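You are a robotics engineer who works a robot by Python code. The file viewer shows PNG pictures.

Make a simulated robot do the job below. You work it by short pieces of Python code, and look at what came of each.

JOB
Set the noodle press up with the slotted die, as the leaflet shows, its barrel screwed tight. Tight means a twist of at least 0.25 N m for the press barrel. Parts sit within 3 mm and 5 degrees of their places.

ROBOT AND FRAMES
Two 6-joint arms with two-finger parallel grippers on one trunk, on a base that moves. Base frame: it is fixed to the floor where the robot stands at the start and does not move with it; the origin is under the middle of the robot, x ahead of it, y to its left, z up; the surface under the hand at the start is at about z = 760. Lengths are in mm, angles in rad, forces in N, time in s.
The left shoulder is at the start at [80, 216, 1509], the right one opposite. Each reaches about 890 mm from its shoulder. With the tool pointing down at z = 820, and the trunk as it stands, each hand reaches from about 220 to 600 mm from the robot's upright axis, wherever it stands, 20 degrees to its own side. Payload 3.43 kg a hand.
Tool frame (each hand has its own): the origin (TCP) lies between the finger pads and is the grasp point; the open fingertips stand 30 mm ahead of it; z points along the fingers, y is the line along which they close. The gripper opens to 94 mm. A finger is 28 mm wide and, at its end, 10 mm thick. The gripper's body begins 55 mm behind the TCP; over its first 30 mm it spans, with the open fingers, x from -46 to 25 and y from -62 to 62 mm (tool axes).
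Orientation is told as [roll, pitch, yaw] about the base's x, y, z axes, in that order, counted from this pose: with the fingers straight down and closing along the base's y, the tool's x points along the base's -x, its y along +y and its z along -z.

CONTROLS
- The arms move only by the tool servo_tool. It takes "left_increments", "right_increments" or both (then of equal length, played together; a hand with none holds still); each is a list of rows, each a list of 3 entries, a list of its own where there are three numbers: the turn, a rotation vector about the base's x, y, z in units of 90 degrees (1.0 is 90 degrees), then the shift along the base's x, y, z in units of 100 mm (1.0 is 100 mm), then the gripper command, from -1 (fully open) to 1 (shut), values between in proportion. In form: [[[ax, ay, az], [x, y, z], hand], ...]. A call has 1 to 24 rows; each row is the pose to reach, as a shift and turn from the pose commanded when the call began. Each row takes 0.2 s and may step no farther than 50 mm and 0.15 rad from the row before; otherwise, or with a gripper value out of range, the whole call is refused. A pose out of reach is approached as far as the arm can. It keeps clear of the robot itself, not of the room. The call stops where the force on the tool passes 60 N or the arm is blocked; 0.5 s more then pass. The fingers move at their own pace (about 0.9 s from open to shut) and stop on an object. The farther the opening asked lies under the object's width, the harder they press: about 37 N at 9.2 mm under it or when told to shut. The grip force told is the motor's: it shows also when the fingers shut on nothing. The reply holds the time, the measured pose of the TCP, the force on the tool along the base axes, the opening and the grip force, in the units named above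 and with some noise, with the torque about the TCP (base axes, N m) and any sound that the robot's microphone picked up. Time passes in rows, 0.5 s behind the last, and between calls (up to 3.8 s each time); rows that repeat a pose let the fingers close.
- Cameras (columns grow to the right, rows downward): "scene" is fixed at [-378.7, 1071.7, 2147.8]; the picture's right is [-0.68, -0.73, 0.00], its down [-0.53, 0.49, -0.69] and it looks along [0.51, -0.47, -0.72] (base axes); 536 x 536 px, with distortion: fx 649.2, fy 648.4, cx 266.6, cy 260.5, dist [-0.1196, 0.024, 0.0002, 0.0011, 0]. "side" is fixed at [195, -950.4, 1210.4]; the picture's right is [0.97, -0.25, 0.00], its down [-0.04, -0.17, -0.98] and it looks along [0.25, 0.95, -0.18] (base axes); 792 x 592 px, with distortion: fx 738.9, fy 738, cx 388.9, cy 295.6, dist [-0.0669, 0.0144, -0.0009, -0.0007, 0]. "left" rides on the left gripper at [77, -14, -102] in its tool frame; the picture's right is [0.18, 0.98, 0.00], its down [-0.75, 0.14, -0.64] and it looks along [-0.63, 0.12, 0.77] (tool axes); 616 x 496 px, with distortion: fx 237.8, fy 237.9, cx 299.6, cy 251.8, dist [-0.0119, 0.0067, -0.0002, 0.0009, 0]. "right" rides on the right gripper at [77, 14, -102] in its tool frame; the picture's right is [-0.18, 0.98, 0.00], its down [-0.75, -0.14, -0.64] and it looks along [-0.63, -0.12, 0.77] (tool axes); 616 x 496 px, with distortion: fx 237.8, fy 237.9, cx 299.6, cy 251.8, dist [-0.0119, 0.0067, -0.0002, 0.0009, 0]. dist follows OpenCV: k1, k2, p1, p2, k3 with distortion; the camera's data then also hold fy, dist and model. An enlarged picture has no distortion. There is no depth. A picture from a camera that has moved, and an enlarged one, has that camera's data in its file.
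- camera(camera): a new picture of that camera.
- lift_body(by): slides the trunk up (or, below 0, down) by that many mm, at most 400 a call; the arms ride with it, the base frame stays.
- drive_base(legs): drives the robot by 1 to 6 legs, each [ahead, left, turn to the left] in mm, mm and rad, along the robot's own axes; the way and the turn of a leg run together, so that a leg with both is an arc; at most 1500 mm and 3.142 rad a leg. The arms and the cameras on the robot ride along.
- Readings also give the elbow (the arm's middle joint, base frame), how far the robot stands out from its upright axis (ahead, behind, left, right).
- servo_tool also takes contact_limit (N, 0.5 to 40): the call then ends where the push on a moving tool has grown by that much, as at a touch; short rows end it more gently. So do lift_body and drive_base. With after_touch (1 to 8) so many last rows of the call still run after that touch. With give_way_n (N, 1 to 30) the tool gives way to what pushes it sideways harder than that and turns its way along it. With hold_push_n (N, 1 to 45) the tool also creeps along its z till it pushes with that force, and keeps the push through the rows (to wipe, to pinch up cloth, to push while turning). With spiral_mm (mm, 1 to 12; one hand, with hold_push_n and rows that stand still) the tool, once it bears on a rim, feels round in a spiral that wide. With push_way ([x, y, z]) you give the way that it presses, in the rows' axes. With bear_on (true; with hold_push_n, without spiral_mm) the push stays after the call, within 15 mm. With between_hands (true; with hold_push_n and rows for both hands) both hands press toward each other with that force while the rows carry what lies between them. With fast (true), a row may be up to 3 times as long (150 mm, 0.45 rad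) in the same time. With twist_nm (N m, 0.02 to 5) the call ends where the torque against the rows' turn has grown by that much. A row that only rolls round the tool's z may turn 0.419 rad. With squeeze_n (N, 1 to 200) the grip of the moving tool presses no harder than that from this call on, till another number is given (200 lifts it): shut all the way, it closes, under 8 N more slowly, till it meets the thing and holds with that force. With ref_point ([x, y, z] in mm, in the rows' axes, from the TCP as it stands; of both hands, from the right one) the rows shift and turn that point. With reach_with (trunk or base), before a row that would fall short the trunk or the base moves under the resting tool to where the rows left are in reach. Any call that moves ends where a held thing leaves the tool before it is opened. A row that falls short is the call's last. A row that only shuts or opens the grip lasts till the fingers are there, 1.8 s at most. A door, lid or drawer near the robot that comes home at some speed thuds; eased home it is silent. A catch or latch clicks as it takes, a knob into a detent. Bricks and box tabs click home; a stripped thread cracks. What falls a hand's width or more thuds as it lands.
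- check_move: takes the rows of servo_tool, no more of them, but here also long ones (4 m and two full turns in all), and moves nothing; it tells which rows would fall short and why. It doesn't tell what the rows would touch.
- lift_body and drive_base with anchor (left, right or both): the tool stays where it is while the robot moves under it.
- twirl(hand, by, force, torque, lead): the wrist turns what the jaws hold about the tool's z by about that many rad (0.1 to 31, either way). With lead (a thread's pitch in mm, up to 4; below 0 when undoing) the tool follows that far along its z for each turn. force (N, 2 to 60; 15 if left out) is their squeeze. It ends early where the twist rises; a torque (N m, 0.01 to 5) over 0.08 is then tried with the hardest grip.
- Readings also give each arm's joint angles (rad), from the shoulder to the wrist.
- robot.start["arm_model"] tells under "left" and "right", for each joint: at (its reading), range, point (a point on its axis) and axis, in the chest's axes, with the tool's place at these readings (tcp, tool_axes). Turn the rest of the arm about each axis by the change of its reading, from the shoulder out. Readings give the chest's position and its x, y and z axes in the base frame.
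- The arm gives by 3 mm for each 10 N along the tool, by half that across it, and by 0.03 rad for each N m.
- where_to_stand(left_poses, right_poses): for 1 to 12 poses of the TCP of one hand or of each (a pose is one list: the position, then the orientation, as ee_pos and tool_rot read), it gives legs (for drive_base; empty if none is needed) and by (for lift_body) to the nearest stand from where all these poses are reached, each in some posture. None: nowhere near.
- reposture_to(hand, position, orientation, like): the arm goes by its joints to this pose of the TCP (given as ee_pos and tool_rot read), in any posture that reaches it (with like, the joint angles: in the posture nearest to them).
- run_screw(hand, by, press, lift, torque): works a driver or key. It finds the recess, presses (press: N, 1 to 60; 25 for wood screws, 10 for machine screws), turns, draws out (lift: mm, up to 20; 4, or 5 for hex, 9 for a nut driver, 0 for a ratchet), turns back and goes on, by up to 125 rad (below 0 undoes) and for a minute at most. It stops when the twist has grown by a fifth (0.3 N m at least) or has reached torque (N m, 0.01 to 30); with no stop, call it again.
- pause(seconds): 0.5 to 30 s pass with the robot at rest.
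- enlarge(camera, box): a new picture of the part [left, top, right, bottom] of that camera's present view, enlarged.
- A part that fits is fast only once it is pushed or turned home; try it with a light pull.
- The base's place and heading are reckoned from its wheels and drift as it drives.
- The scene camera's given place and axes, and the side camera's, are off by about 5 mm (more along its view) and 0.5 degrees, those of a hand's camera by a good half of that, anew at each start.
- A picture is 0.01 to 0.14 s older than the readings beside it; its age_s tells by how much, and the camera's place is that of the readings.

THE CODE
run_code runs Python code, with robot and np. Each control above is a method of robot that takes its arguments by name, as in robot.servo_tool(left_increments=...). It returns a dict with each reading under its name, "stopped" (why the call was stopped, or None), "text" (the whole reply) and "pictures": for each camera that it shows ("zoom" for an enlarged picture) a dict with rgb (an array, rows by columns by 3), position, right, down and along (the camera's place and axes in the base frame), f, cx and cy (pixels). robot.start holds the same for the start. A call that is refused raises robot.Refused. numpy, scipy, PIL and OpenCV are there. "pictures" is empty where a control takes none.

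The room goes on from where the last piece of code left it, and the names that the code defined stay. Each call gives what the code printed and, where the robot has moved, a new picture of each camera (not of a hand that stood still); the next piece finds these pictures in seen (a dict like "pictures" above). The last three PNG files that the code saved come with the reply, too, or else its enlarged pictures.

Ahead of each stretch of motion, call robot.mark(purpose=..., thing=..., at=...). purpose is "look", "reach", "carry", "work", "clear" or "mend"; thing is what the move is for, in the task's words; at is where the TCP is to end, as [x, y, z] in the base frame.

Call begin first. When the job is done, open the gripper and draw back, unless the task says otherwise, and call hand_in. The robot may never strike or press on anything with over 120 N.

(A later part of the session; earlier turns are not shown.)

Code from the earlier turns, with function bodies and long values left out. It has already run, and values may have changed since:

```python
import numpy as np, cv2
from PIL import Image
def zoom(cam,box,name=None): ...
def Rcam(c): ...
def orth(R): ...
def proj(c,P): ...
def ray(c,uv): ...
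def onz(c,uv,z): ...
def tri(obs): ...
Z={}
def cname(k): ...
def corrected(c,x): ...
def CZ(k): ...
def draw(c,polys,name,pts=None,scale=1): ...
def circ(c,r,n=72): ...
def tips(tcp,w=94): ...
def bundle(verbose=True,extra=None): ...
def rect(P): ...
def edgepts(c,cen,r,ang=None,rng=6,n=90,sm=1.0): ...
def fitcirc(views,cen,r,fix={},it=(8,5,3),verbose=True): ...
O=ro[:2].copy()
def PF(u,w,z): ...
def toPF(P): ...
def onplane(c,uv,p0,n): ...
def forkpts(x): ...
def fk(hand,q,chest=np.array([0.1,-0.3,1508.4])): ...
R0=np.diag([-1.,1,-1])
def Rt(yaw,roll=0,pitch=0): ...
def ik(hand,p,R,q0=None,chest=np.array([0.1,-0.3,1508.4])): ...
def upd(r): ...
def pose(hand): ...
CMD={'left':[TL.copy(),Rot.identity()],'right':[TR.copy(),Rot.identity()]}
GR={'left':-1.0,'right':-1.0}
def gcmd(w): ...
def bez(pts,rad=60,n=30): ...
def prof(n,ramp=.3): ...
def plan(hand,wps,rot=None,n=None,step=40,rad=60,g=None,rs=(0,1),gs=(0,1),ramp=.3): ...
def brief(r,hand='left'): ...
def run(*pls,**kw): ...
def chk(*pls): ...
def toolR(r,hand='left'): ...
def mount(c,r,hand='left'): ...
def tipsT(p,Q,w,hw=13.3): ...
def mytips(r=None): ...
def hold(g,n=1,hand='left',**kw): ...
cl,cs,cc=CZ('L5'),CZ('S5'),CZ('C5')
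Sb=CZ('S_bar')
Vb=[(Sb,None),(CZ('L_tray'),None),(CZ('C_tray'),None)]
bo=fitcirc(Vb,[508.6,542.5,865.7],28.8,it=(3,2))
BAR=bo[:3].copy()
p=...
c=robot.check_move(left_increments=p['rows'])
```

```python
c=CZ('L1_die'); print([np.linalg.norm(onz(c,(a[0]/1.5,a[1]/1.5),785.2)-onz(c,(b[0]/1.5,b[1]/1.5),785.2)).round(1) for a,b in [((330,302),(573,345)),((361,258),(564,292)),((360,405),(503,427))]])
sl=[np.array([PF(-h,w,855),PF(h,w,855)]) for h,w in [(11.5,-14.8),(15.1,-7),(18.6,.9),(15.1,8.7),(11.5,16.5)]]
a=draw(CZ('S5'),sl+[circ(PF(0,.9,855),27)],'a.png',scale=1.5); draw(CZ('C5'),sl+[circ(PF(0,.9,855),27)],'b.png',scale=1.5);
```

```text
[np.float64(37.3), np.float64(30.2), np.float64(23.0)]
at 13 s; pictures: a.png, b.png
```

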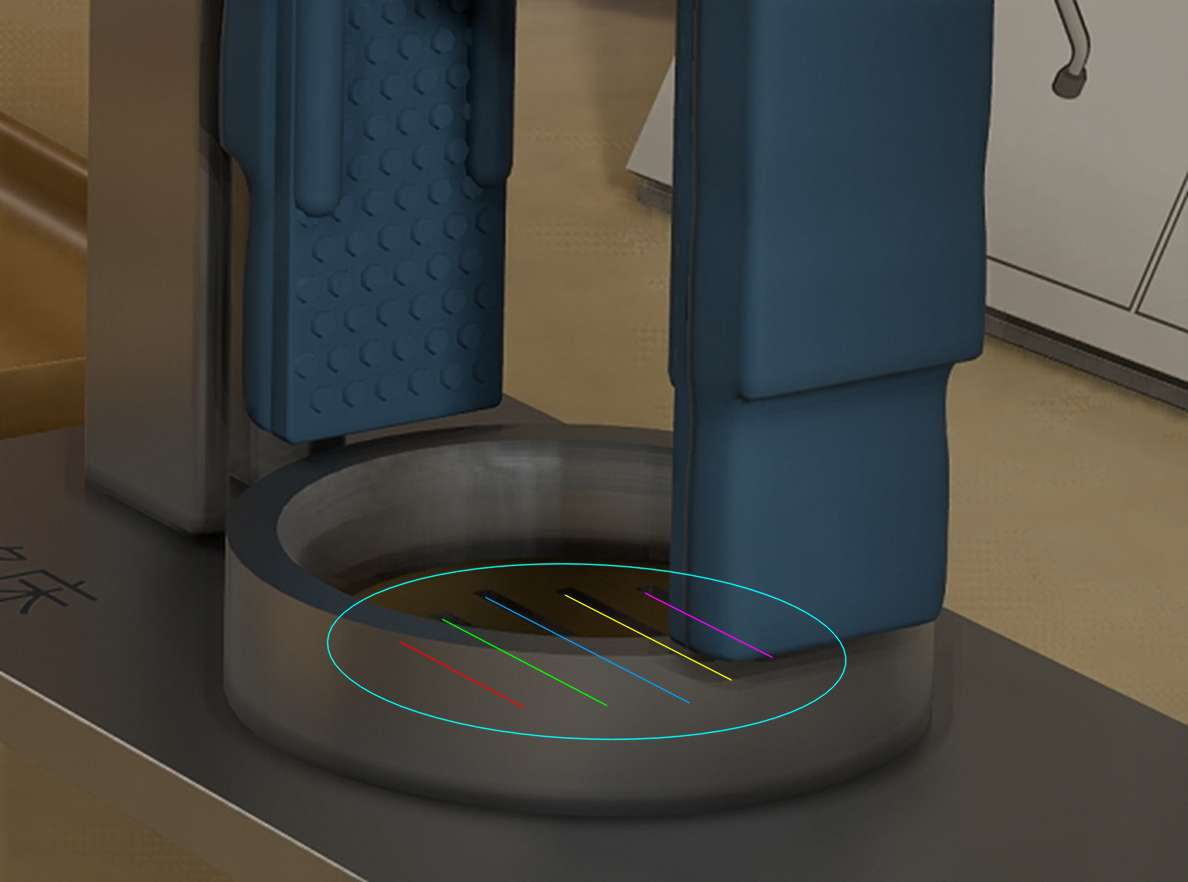

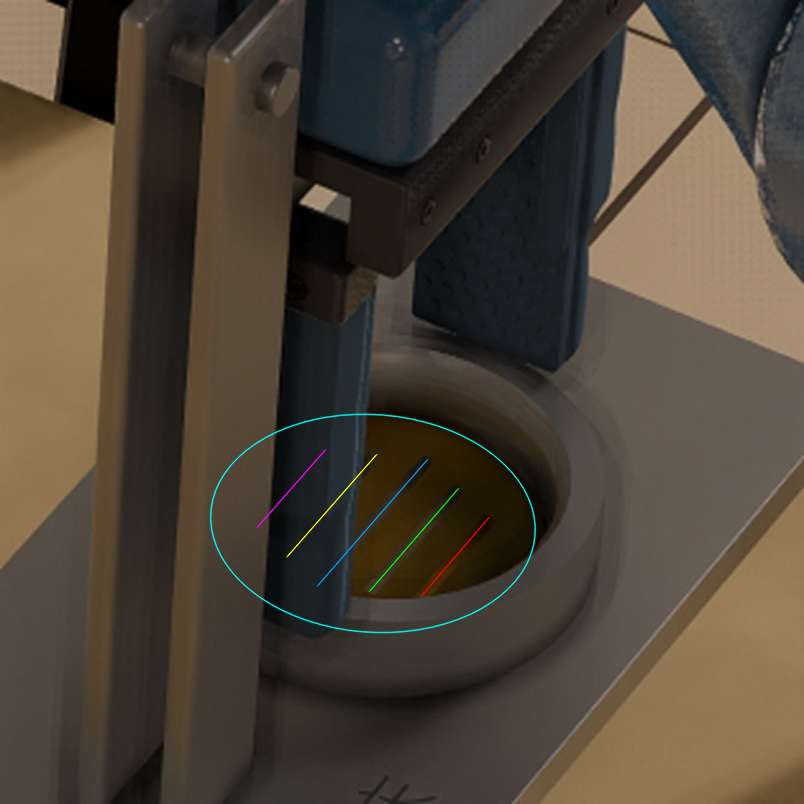

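```python
robot.mark(purpose='reach',thing='press barrel',at=[509,542,879])
r=run(p)
Z['L6']=zoom('left',[220,130,400,280]); c=CZ('L6')
b1=fitcirc([(c,None)],[*BAR[:2],865.8],28.7,fix={2:865.8},it=(6,3,2))
draw(c,[circ(b1[:3],b1[3]),circ([509,542.4,865.8],28.8)]+mytips(),'a.png',scale=1.5)
Z['S6']=zoom('side',[315,290,405,360]); draw(CZ('S6'),mytips(),'b.png',scale=1.2);
```

```text
t 17.4 stopped: None | pos [508.7, 543.8, 925.1] rot [-0.29  0.06 10.43] F [1.1, -0.2, -0.3] T [-0.02, 0.01, 0.0] w 78.2 gf 0.0 chest [-1.0, 0.2, 1462.6]
   cmd [508.4 542.3 925. ] fk [506.8 543.3 925.1] q [0.654, 0.559, 0.0, 0.986, 0.003, -1.55, -0.473] base [-0.7, -0.3, -0.003]
    ["left joints allow a turn about the tool's z of: [2.443, -3.316]"]
[508.71 542.1  865.8   29.57] med px 0.37
at 17 s; pictures: scene, left, side, a.png, b.png
```

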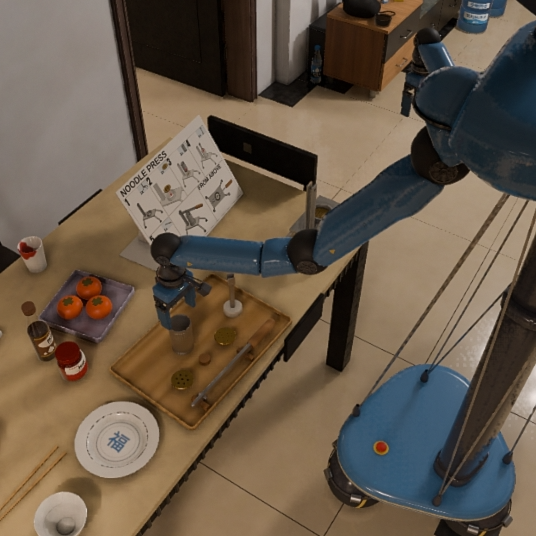

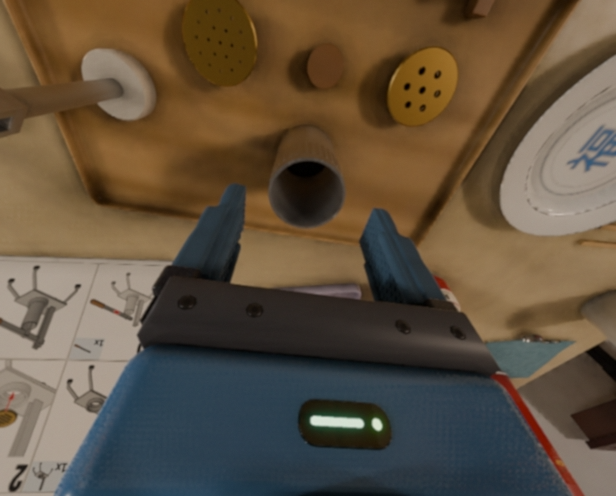

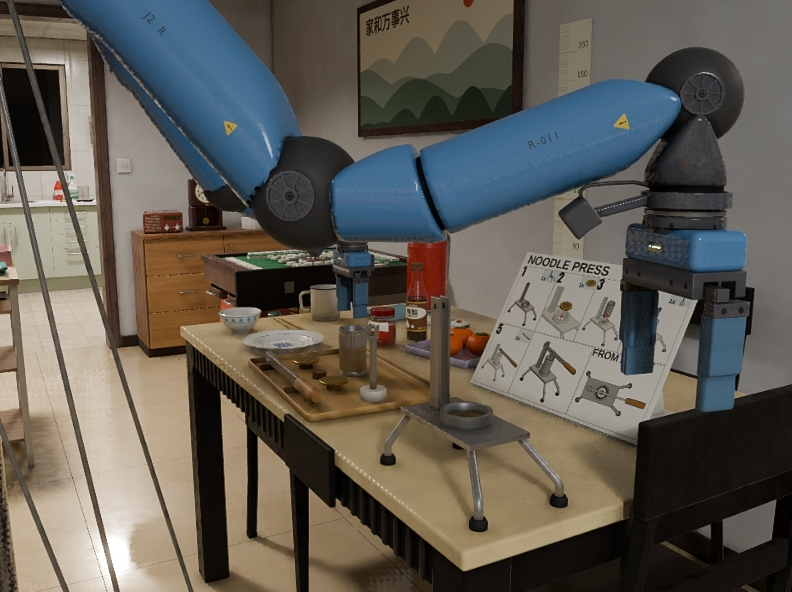

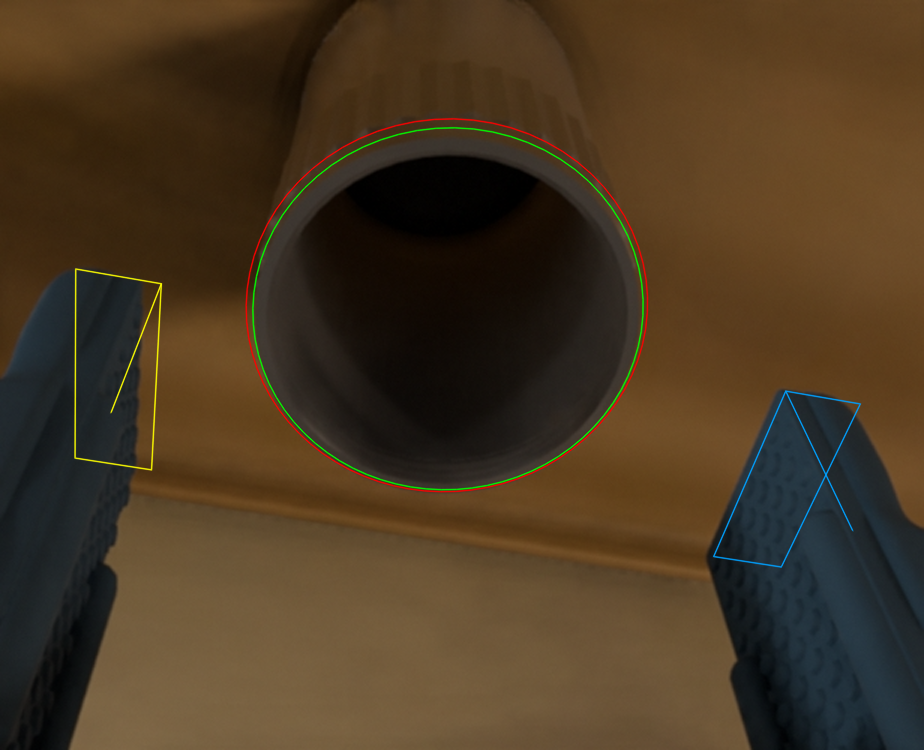

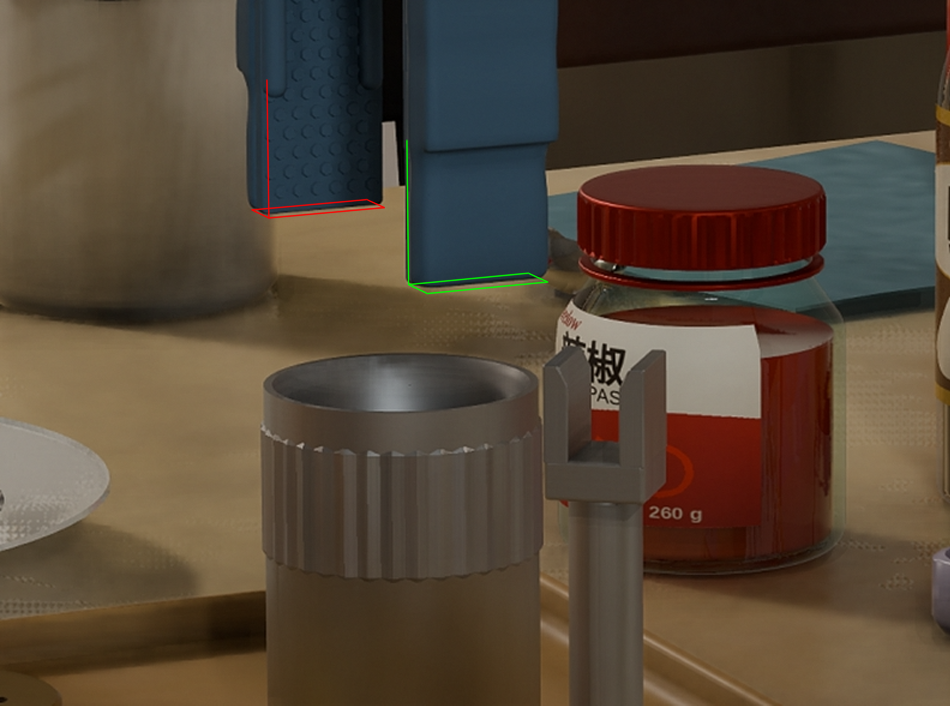

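```python
p=plan('left',[[509.0,542.0,878]],n=4,g=gcmd(70))
p['rows'].append([p['rows'][-1][0],p['rows'][-1][1],1.0]); p['g']=1.0
r=run(p,squeeze_n=30)
Z['S7']=zoom('side',[315,305,405,385]); draw(CZ('S7'),mytips(),'b.png',scale=1.2)
p=plan('left',[[507,540,945],[432,420,975],[462,110,1000],PF(-12,-85,1003),PF(0,0,1001),PF(0,0,989)+[.3,0,0]],rot=14.2,step=47,rad=[45,70,120,60,10],ramp=.22)
P=p['pos']; print(len(P),'plunger',np.linalg.norm(P[:,:2]-[511.7,367.5],axis=1).min(),'post',np.linalg.norm(P[:,:2]-PF(70,0,0)[:2],axis=1).min())
c=robot.check_move(left_increments=p['rows']); print(c['text'])
print([ik('left',a,b.as_matrix()@R0,chest=np.array([0,0,1463]))[0][5] for a,b in zip(p['pos'],p['rots'])])
```

```text
t 19.2 stopped: None | pos [509.3, 543.7, 876.6] rot [ 0.06 -0.11 10.6 ] F [-0.4, 1.8, 2.0] T [0.01, -0.04, -0.04] w 56.6 gf 30.4 chest [-0.0, 0.5, 1462.7]
   cmd [509. 542. 878.] fk [508.2 543.9 877.3] q [0.653, 0.604, 0.0, 0.754, 0.0, -1.354, -0.469] base [-0.7, -0.3, -0.003]
    ["left joints allow a turn about the tool's z of: [2.443, -3.491]"]
19 plunger 74.00516020886774 post 69.98405551306571
every row is in reach
[np.float64(-1.397), np.float64(-1.5), np.float64(-1.65), np.float64(-1.764), np.float64(-1.844), np.float64(-1.899), np.float64(-1.932), np.float64(-1.95), np.float64(-1.965), np.float64(-1.976), np.float64(-1.983), np.float64(-1.984), np.float64(-1.979), np.float64(-1.965), np.float64(-1.94), np.float64(-1.888), np.float64(-1.842), np.float64(-1.8), np.float64(-1.773)]
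at 19 s; pictures: scene, left, side, b.png
```

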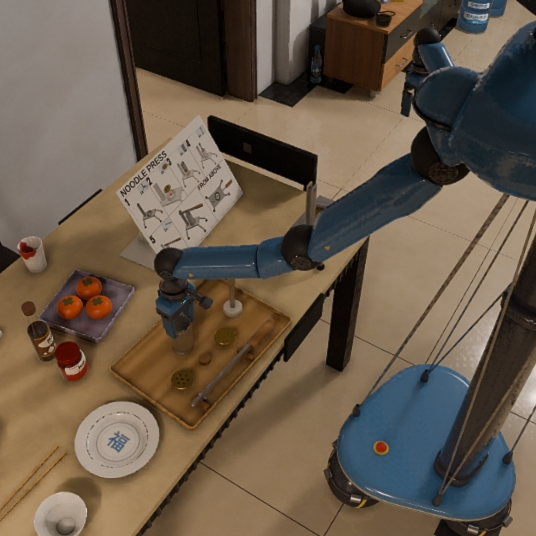

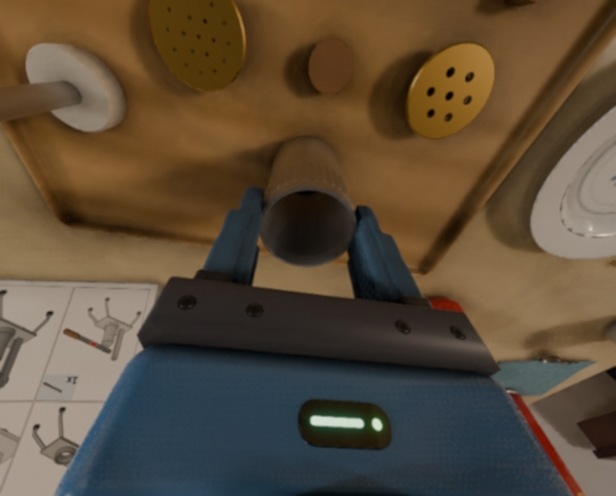

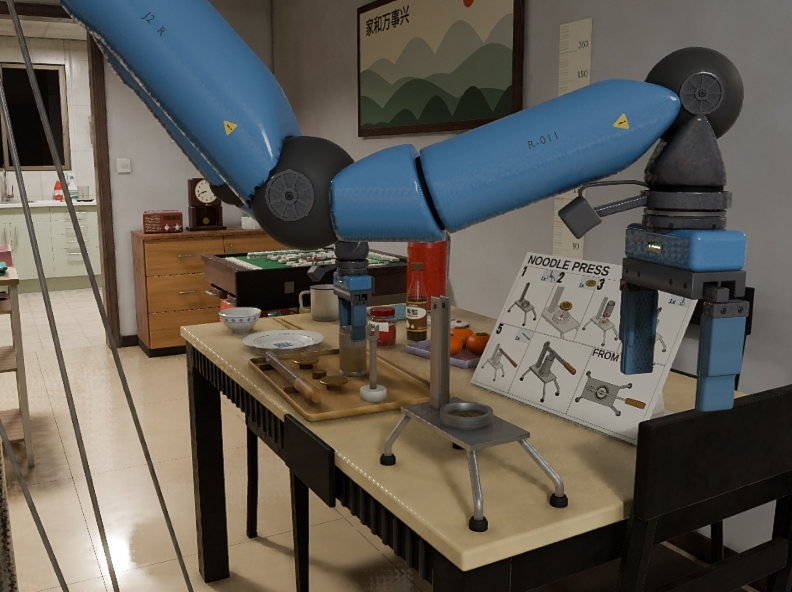

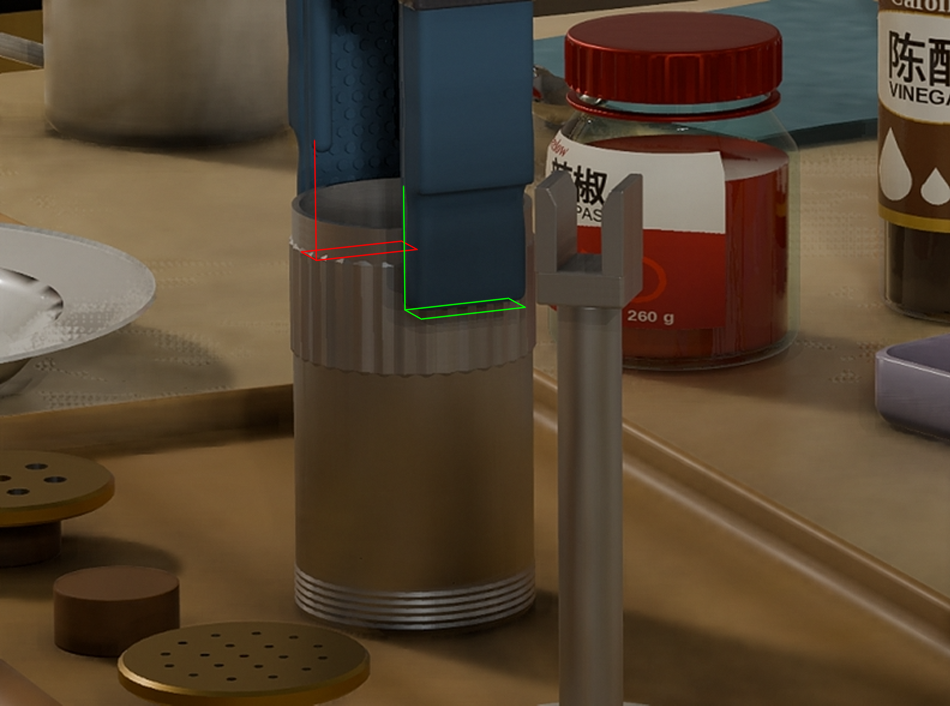

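```python
robot.mark(purpose='carry',thing='press barrel',at=[554,-20,972])
r=run(p)
Z['S8']=zoom('side',[415,335,520,435]); Z['L8']=zoom('left',[230,105,380,275]); Z['C8']=zoom('scene',[298,180,348,230])
cs,cl,cc=CZ('S8'),CZ('L8'),CZ('C8')
zt=r['left_ee_pos'][2]
polys=[circ([*O,867.6],36.7),circ([*O,867.6],31.2),circ([*O,zt-110],28.8),circ([*O,zt-11.5],28.8)]
draw(cs,polys,'a.png',scale=1.5);draw(cl,polys,'b.png',scale=1.5);draw(cc,polys,'c.png',scale=1.5);
```

```text
t 21.2 stopped: stopped in row 8 (left hand): the held thing left the tool; the commanded pose is now the measured one | pos [441.6, 397.2, 976.0] rot [ 0.11 -0.17 11.46] F [0.1, 0.3, -0.4] T [0.01, -0.01, 0.01] w 16.3 gf 0.3 chest [0.4, 2.1, 1463.3]
   cmd [441.6 397.2 976. ] fk [440.1 396.6 976.4] q [0.461, 0.148, 0.0, 1.765, -0.003, -1.908, -0.262] base [-0.7, -0.2, -0.003]
    ["left joints allow a turn about the tool's z of: [2.618, -3.142]", 'stopped in row 8 (left hand): the held thing left the tool; the commanded pose is now the measured one']
at 21 s; pictures: scene, left, side, a.png, b.png, c.png
```

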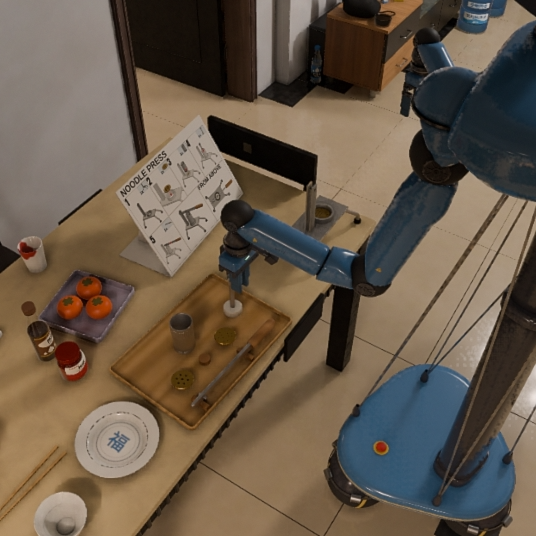

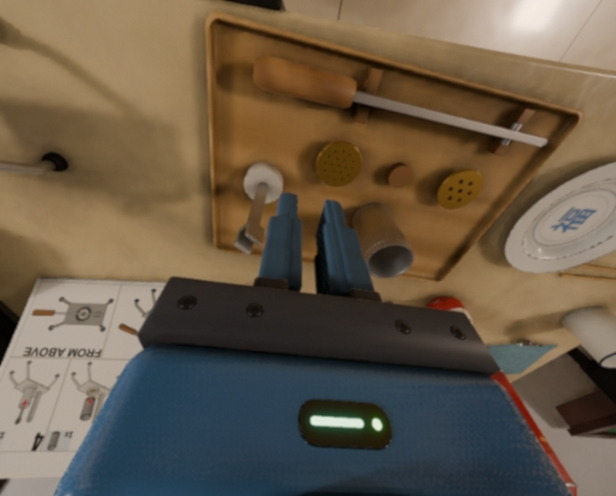

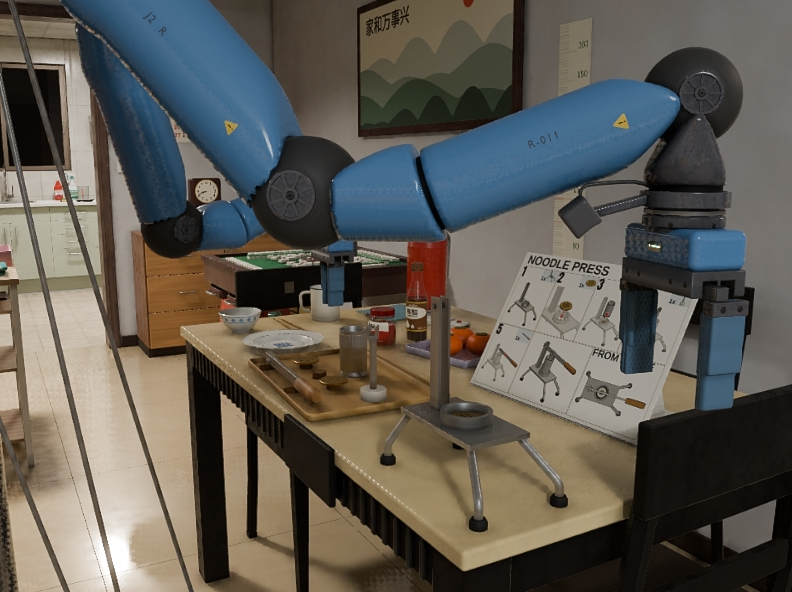

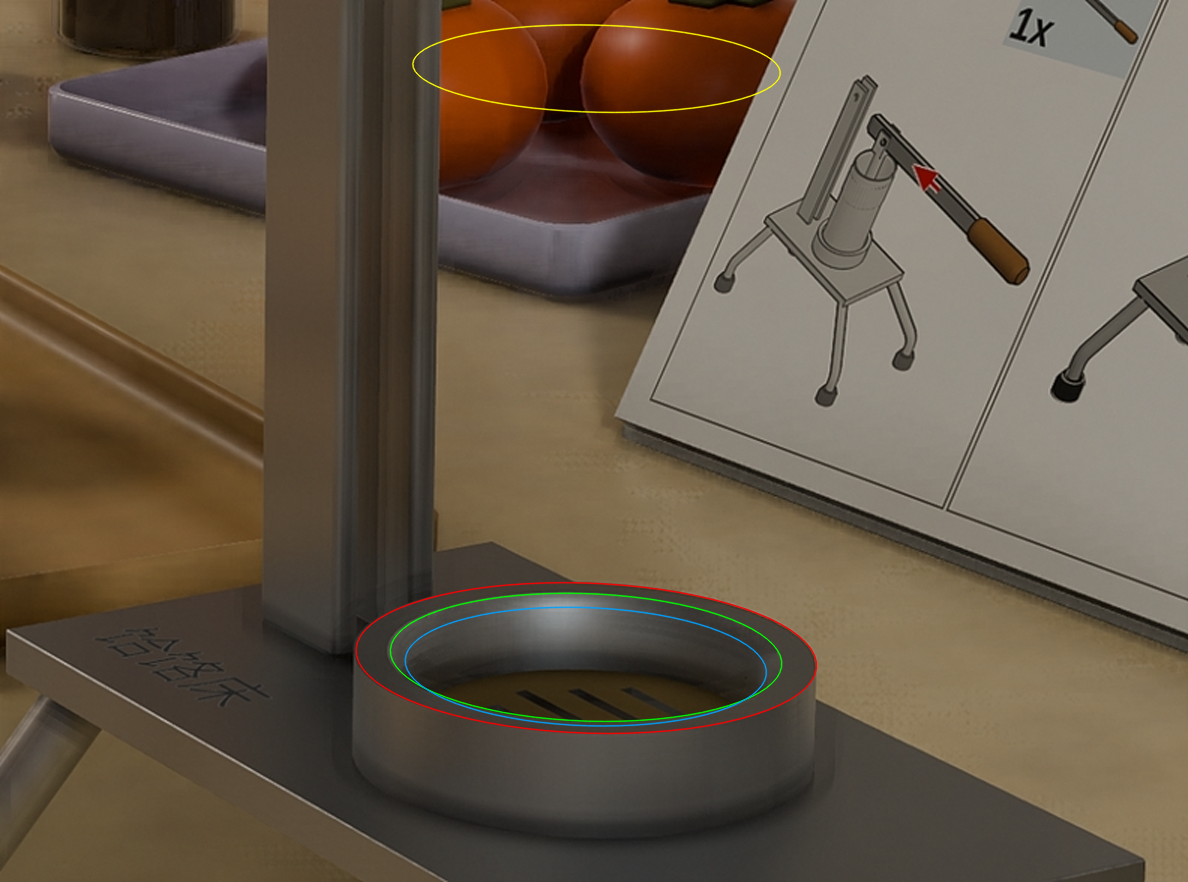

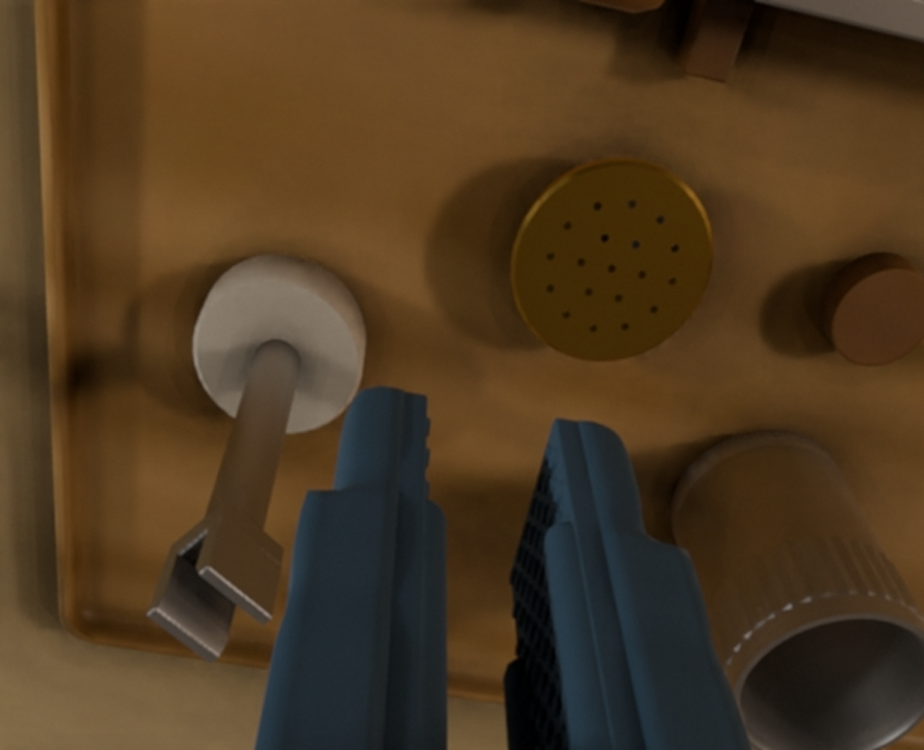

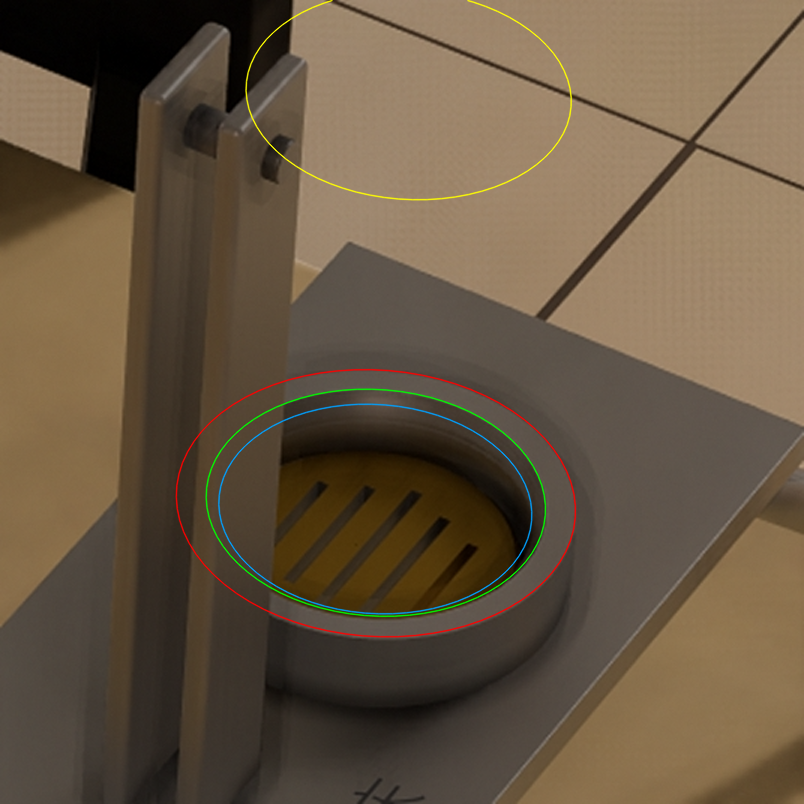

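```python
print(r['text'])
Z['S9']=zoom('side',[325,318,390,382]); Z['L9']=zoom('left',[335,190,445,290]); Z['C9']=zoom('scene',[155,305,210,360])
cs,cl,cc=CZ('S9'),CZ('L9'),CZ('C9')
ref=[circ([509.2,542.3,865.8],28.8),circ([509.2,542.3,767.5],28.8)]
draw(cs,ref,'a.png',scale=1.3);draw(cl,ref,'b.png',scale=1.3);draw(cc,ref,'c.png',scale=1.3)
print(p['pos'][:9].round(1)); print([x[2] for x in p['rows'][:9]])
```

```text
t: 21.2
left_ee_pos: [441.6, 397.2, 976.0]
left_tool_rot: [0.002, -0.003, 0.2]
left_contact_force: [0.1, 0.3, -0.4]
left_ft_torque: [0.01, -0.01, 0.01]
left_width: 16.3
left_grip_force: 0.3
left_joint angles: [0.461, 0.148, 0.0, 1.765, -0.003, -1.908, -0.262]
left_elbow: [161.9, 255.2, 1111.0]
right_ee_pos: [571.0, -448.7, 1055.6]
right_tool_rot: [-0.002, 0.002, -0.001]
right_contact_force: [1.1, -1.1, 0.0]
right_ft_torque: [-0.01, 0.02, -0.01]
right_width: 93.9
right_grip_force: 0.1
right_joint angles: [0.445, 0.592, 0.0, 1.337, 0.0, -1.93, -0.445]
right_elbow: [292.2, -316.4, 1181.3]
left joints allow a turn about the tool's z of: [2.618, -3.142]
trunk travel left (down, up): [-795.0, 45.0]
robot x, y, heading: [-0.7, -0.2, -0.003]
stands out: [622.0, 332.0, 448.0, 510.0]
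chest position: [0.4, 2.1, 1463.3]
chest axes: [[1.0, 0.0001, -0.0008], [-0.0001, 1.0, -0.0014], [0.0008, 0.0014, 1.0]]
stopped in row 8 (left hand): the held thing left the tool; the commanded pose is now the measured one
[[508.7 541.7 886.6]
 [507.6 540.4 911. ]
 [497.9 525.4 942.5]
 [475.9 490.3 957.4]
 [453.9 450.8 966.7]
 [440.7 407.3 974.3]
 [437.9 361.6 979.6]
 [442.1 315.7 983.4]
 [446.5 269.9 987.1]]
[1.0, 1.0, 1.0, 1.0, 1.0, 1.0, 1.0, 1.0, 1.0]
at 22 s; pictures: a.png, b.png, c.png
```

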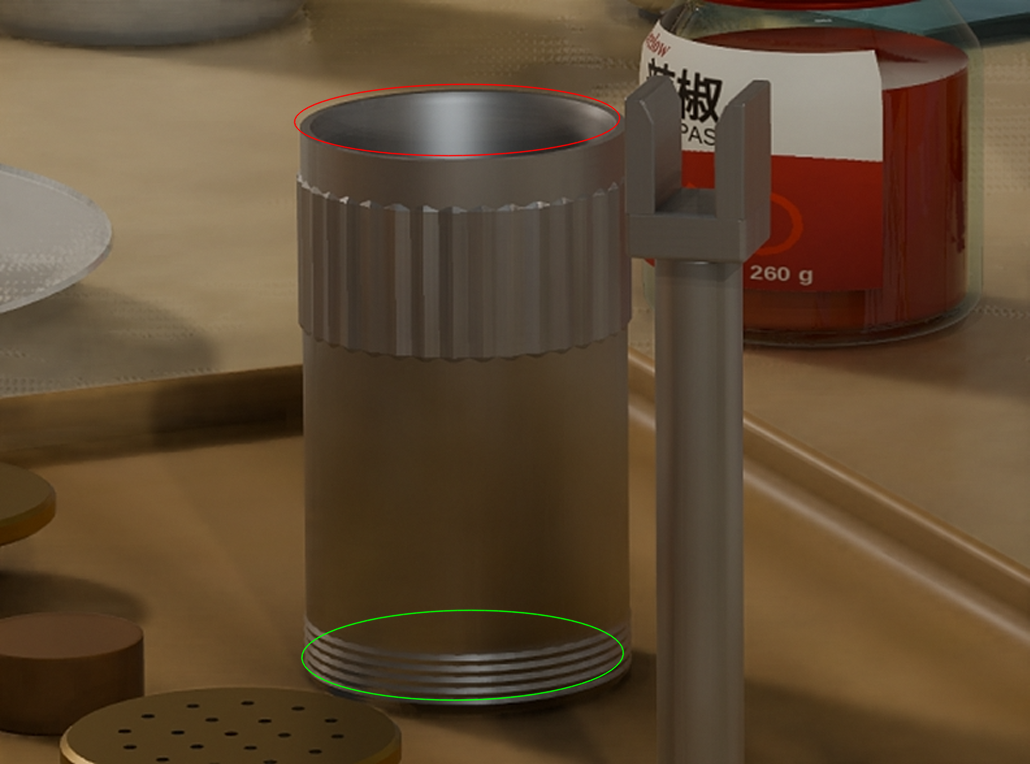

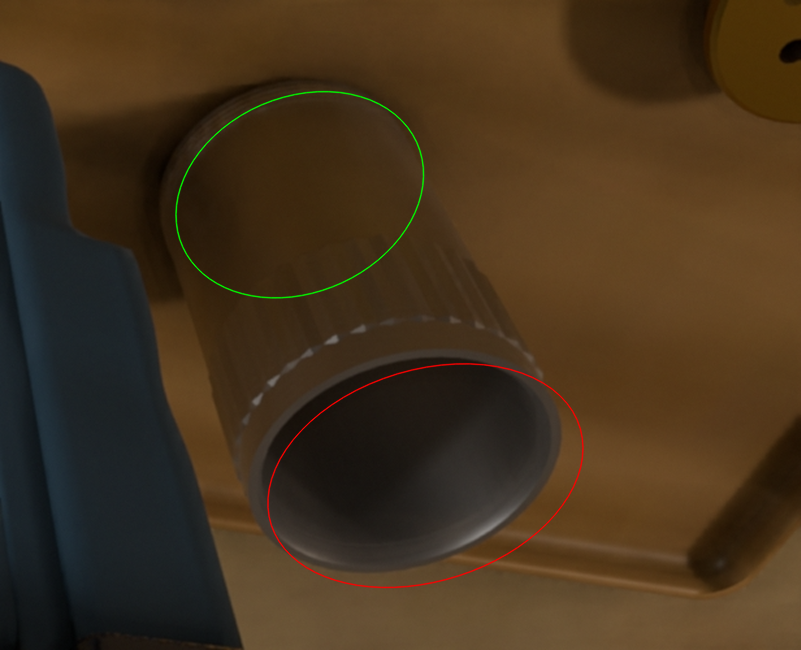

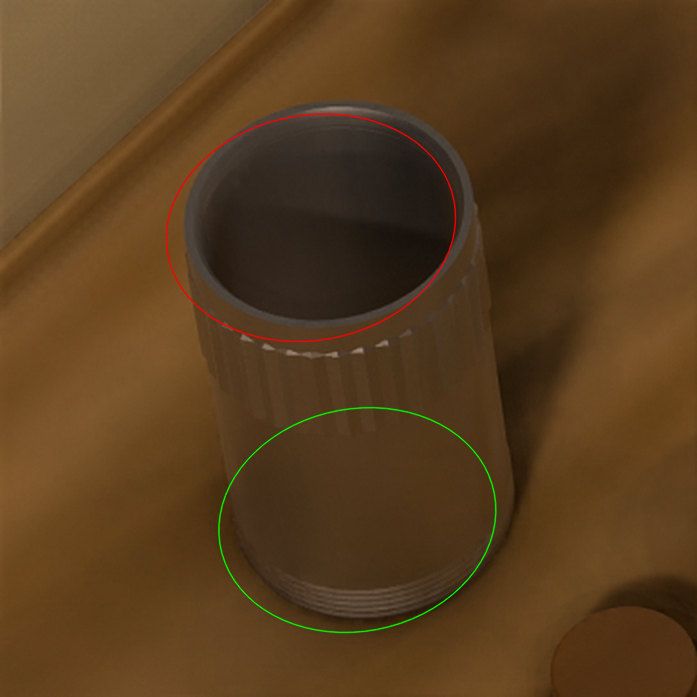

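```python
b2=fitcirc([(cs,None),(cl,None),(cc,None)],[509,537.6,865.8],28.8,fix={2:865.8,3:28.8},it=(4,3,2))
for v in (cl,cc): fitcirc([(v,None)],b2[:3],28.8,fix={2:865.8,3:28.8},it=(3,2))
ref=[circ(b2[:3],28.8),circ([*b2[:2],767.5],28.8)]
ims=[draw(v,ref,None) for v in (cs,cl,cc)]
Image.fromarray(np.hstack([cv2.resize(i,(int(i.shape[1]*500/i.shape[0]),500)) for i in ims])).save('a.png')
```

```text
[509.54 537.62 865.8   28.8 ] med px 0.41
[509.72 537.38 865.8   28.8 ] med px 0.63
[509.59 537.57 865.8   28.8 ] med px 0.28
at 22 s; pictures: a.png
```

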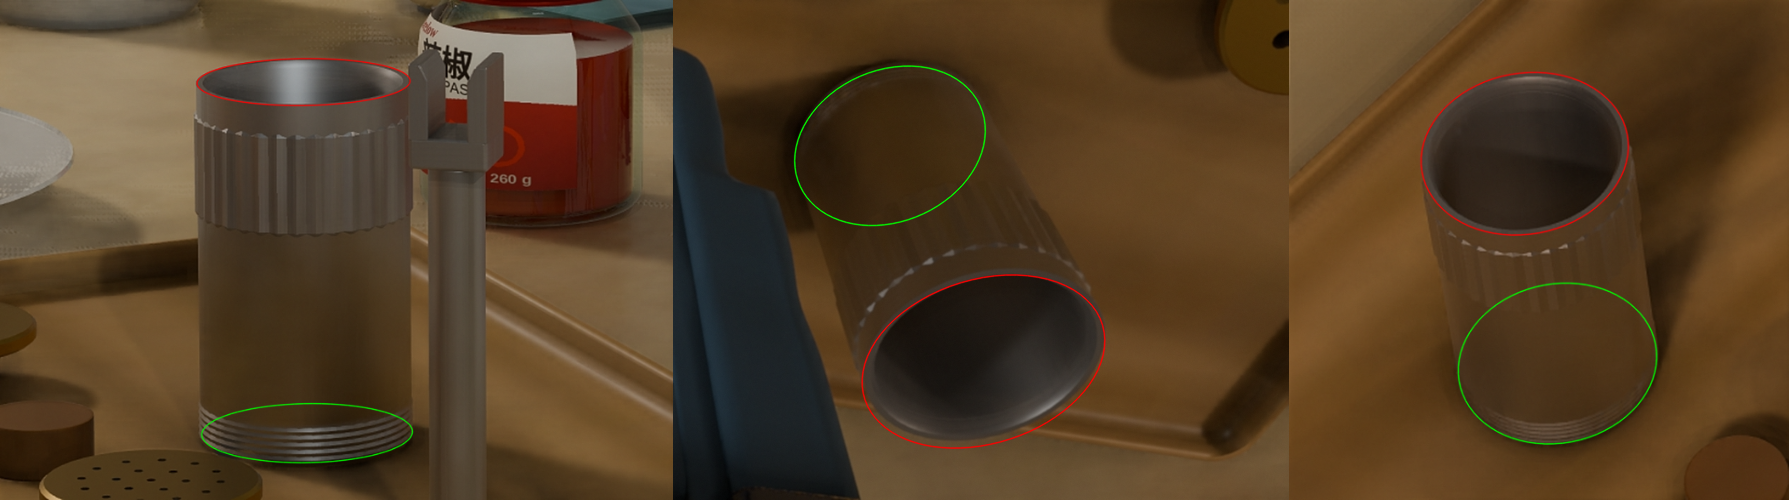

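```python
robot.mark(purpose='mend',thing='press barrel',at=[509.5,537.6,866])
GR['left']=gcmd(30)
p=plan('left',[[509.5,537.2,965],[509.5,537.2,912]],rot=10.6,g=gcmd(78),gs=(0,.4),step=36,rad=50)
r=run(p)
Z['L10']=zoom('left',[220,130,400,280]); c=CZ('L10')
draw(c,[circ([509.5,537.6,865.8],28.8)]+mytips(),'a.png',scale=1.2)
Z['S10']=zoom('side',[315,290,405,360]); draw(CZ('S10'),mytips(),'b.png',scale=1.2);
```

```text
t 23.4 stopped: None | pos [508.8, 535.3, 911.9] rot [ 0.23  0.   11.  ] F [0.1, -0.1, 0.2] T [0.02, -0.01, -0.01] w 77.5 gf 0.1 chest [0.4, -1.2, 1463.9]
   cmd [509.5 537.2 912. ] fk [509.  534.9 914. ] q [0.641, 0.545, 0.0, 0.97, -0.002, -1.511, -0.449] base [-0.7, -0.3, -0.003]
    ["left joints allow a turn about the tool's z of: [2.443, -3.316]"]
at 23 s; pictures: scene, left, side, a.png, b.png
```

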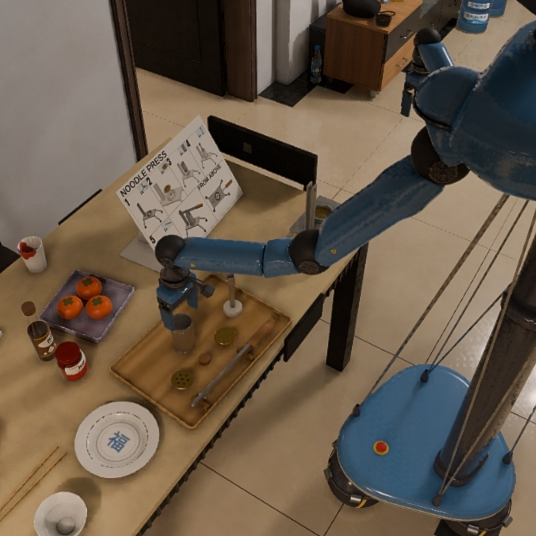

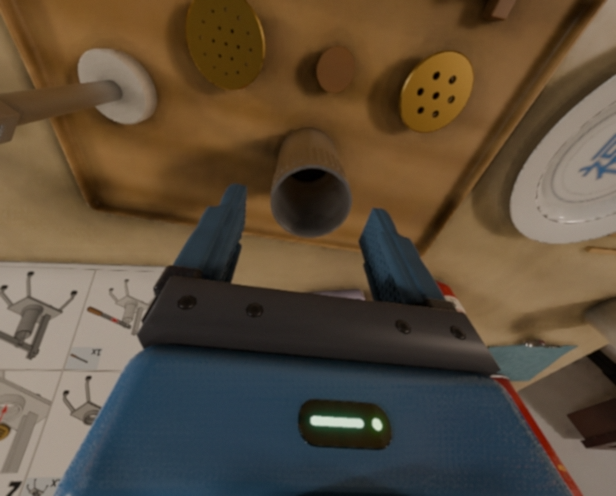

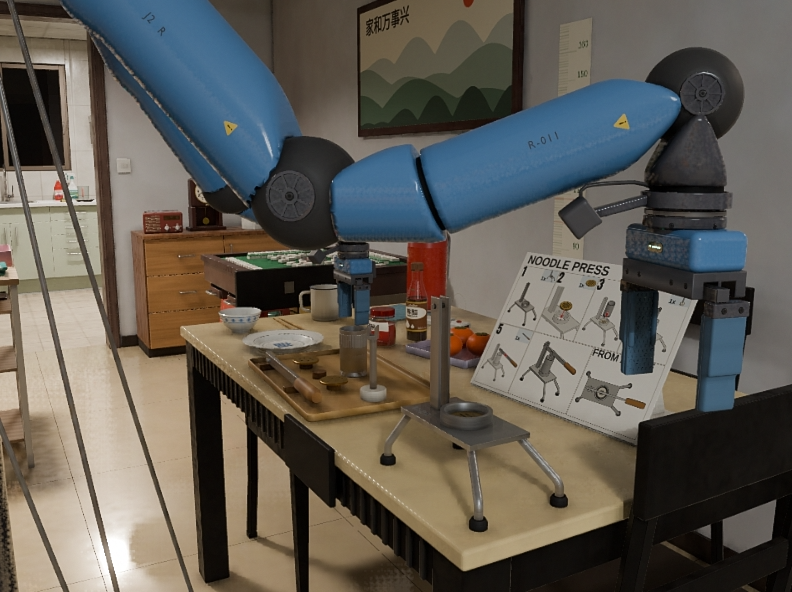

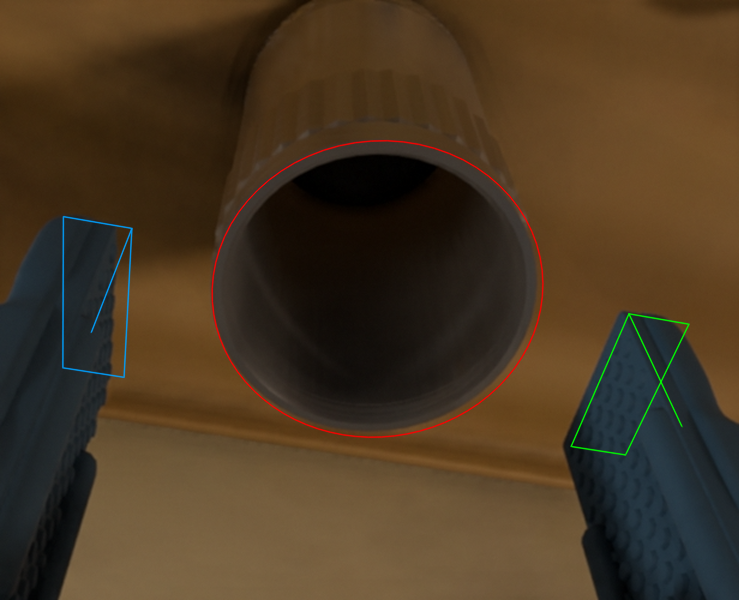

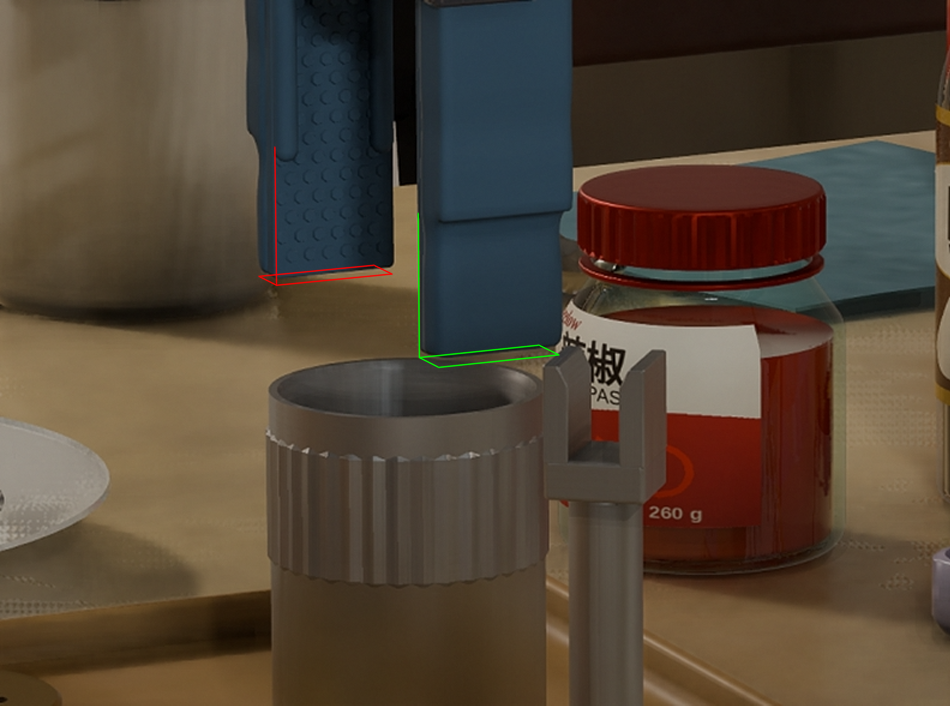

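```python
CMD['left'][0]=np.array([509.4,535.8,913.2])
p=plan('left',[[509.5,537.6,865]],n=4,g=gcmd(70))
p['rows'].append([p['rows'][-1][0],p['rows'][-1][1],1.0]); p['g']=1.0
r=run(p,squeeze_n=200)
z_grip=r['left_ee_pos'][2]
if 52<r['left_width']<61:
    p=plan('left',[CMD['left'][0]+[0,0,12]],n=4)
    r=run(p)
Z['S11']=zoom('side',[315,305,405,385]); draw(CZ('S11'),mytips()+[circ([509.5,537.6,767.5],28.8)],'b.png',scale=1.2)
Z['L11']=zoom('left',[220,130,400,280],'a.png')
```

```text
t 26.4 stopped: None | pos [510.0, 538.4, 865.8] rot [ 0.17  0.06 10.49] F [-0.3, 0.2, -0.1] T [-0.02, 0.05, -0.02] w 57.3 gf 36.5 chest [1.0, 1.8, 1462.8]
   cmd [509.5 537.6 865. ] fk [509.7 538.6 864.3] q [0.642, 0.616, 0.0, 0.689, -0.002, -1.306, -0.459] base [-0.7, -0.3, -0.003]
    ["left joints allow a turn about the tool's z of: [2.443, -3.316]"]
t 27.5 stopped: None | pos [510.1, 537.1, 876.9] rot [ 0.17  0.06 10.49] F [-0.7, -0.3, -3.6] T [0.01, 0.0, 0.0] w 57.3 gf 37.3 chest [1.4, 2.1, 1462.8]
   cmd [509.5 537.6 877. ] fk [510.  538.8 876.8] q [0.642, 0.59, 0.0, 0.778, -0.002, -1.367, -0.457] base [-0.7, -0.3, -0.003]
    ["left joints allow a turn about the tool's z of: [2.443, -3.316]"]
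at 28 s; pictures: scene, left, side, b.png, a.png
```

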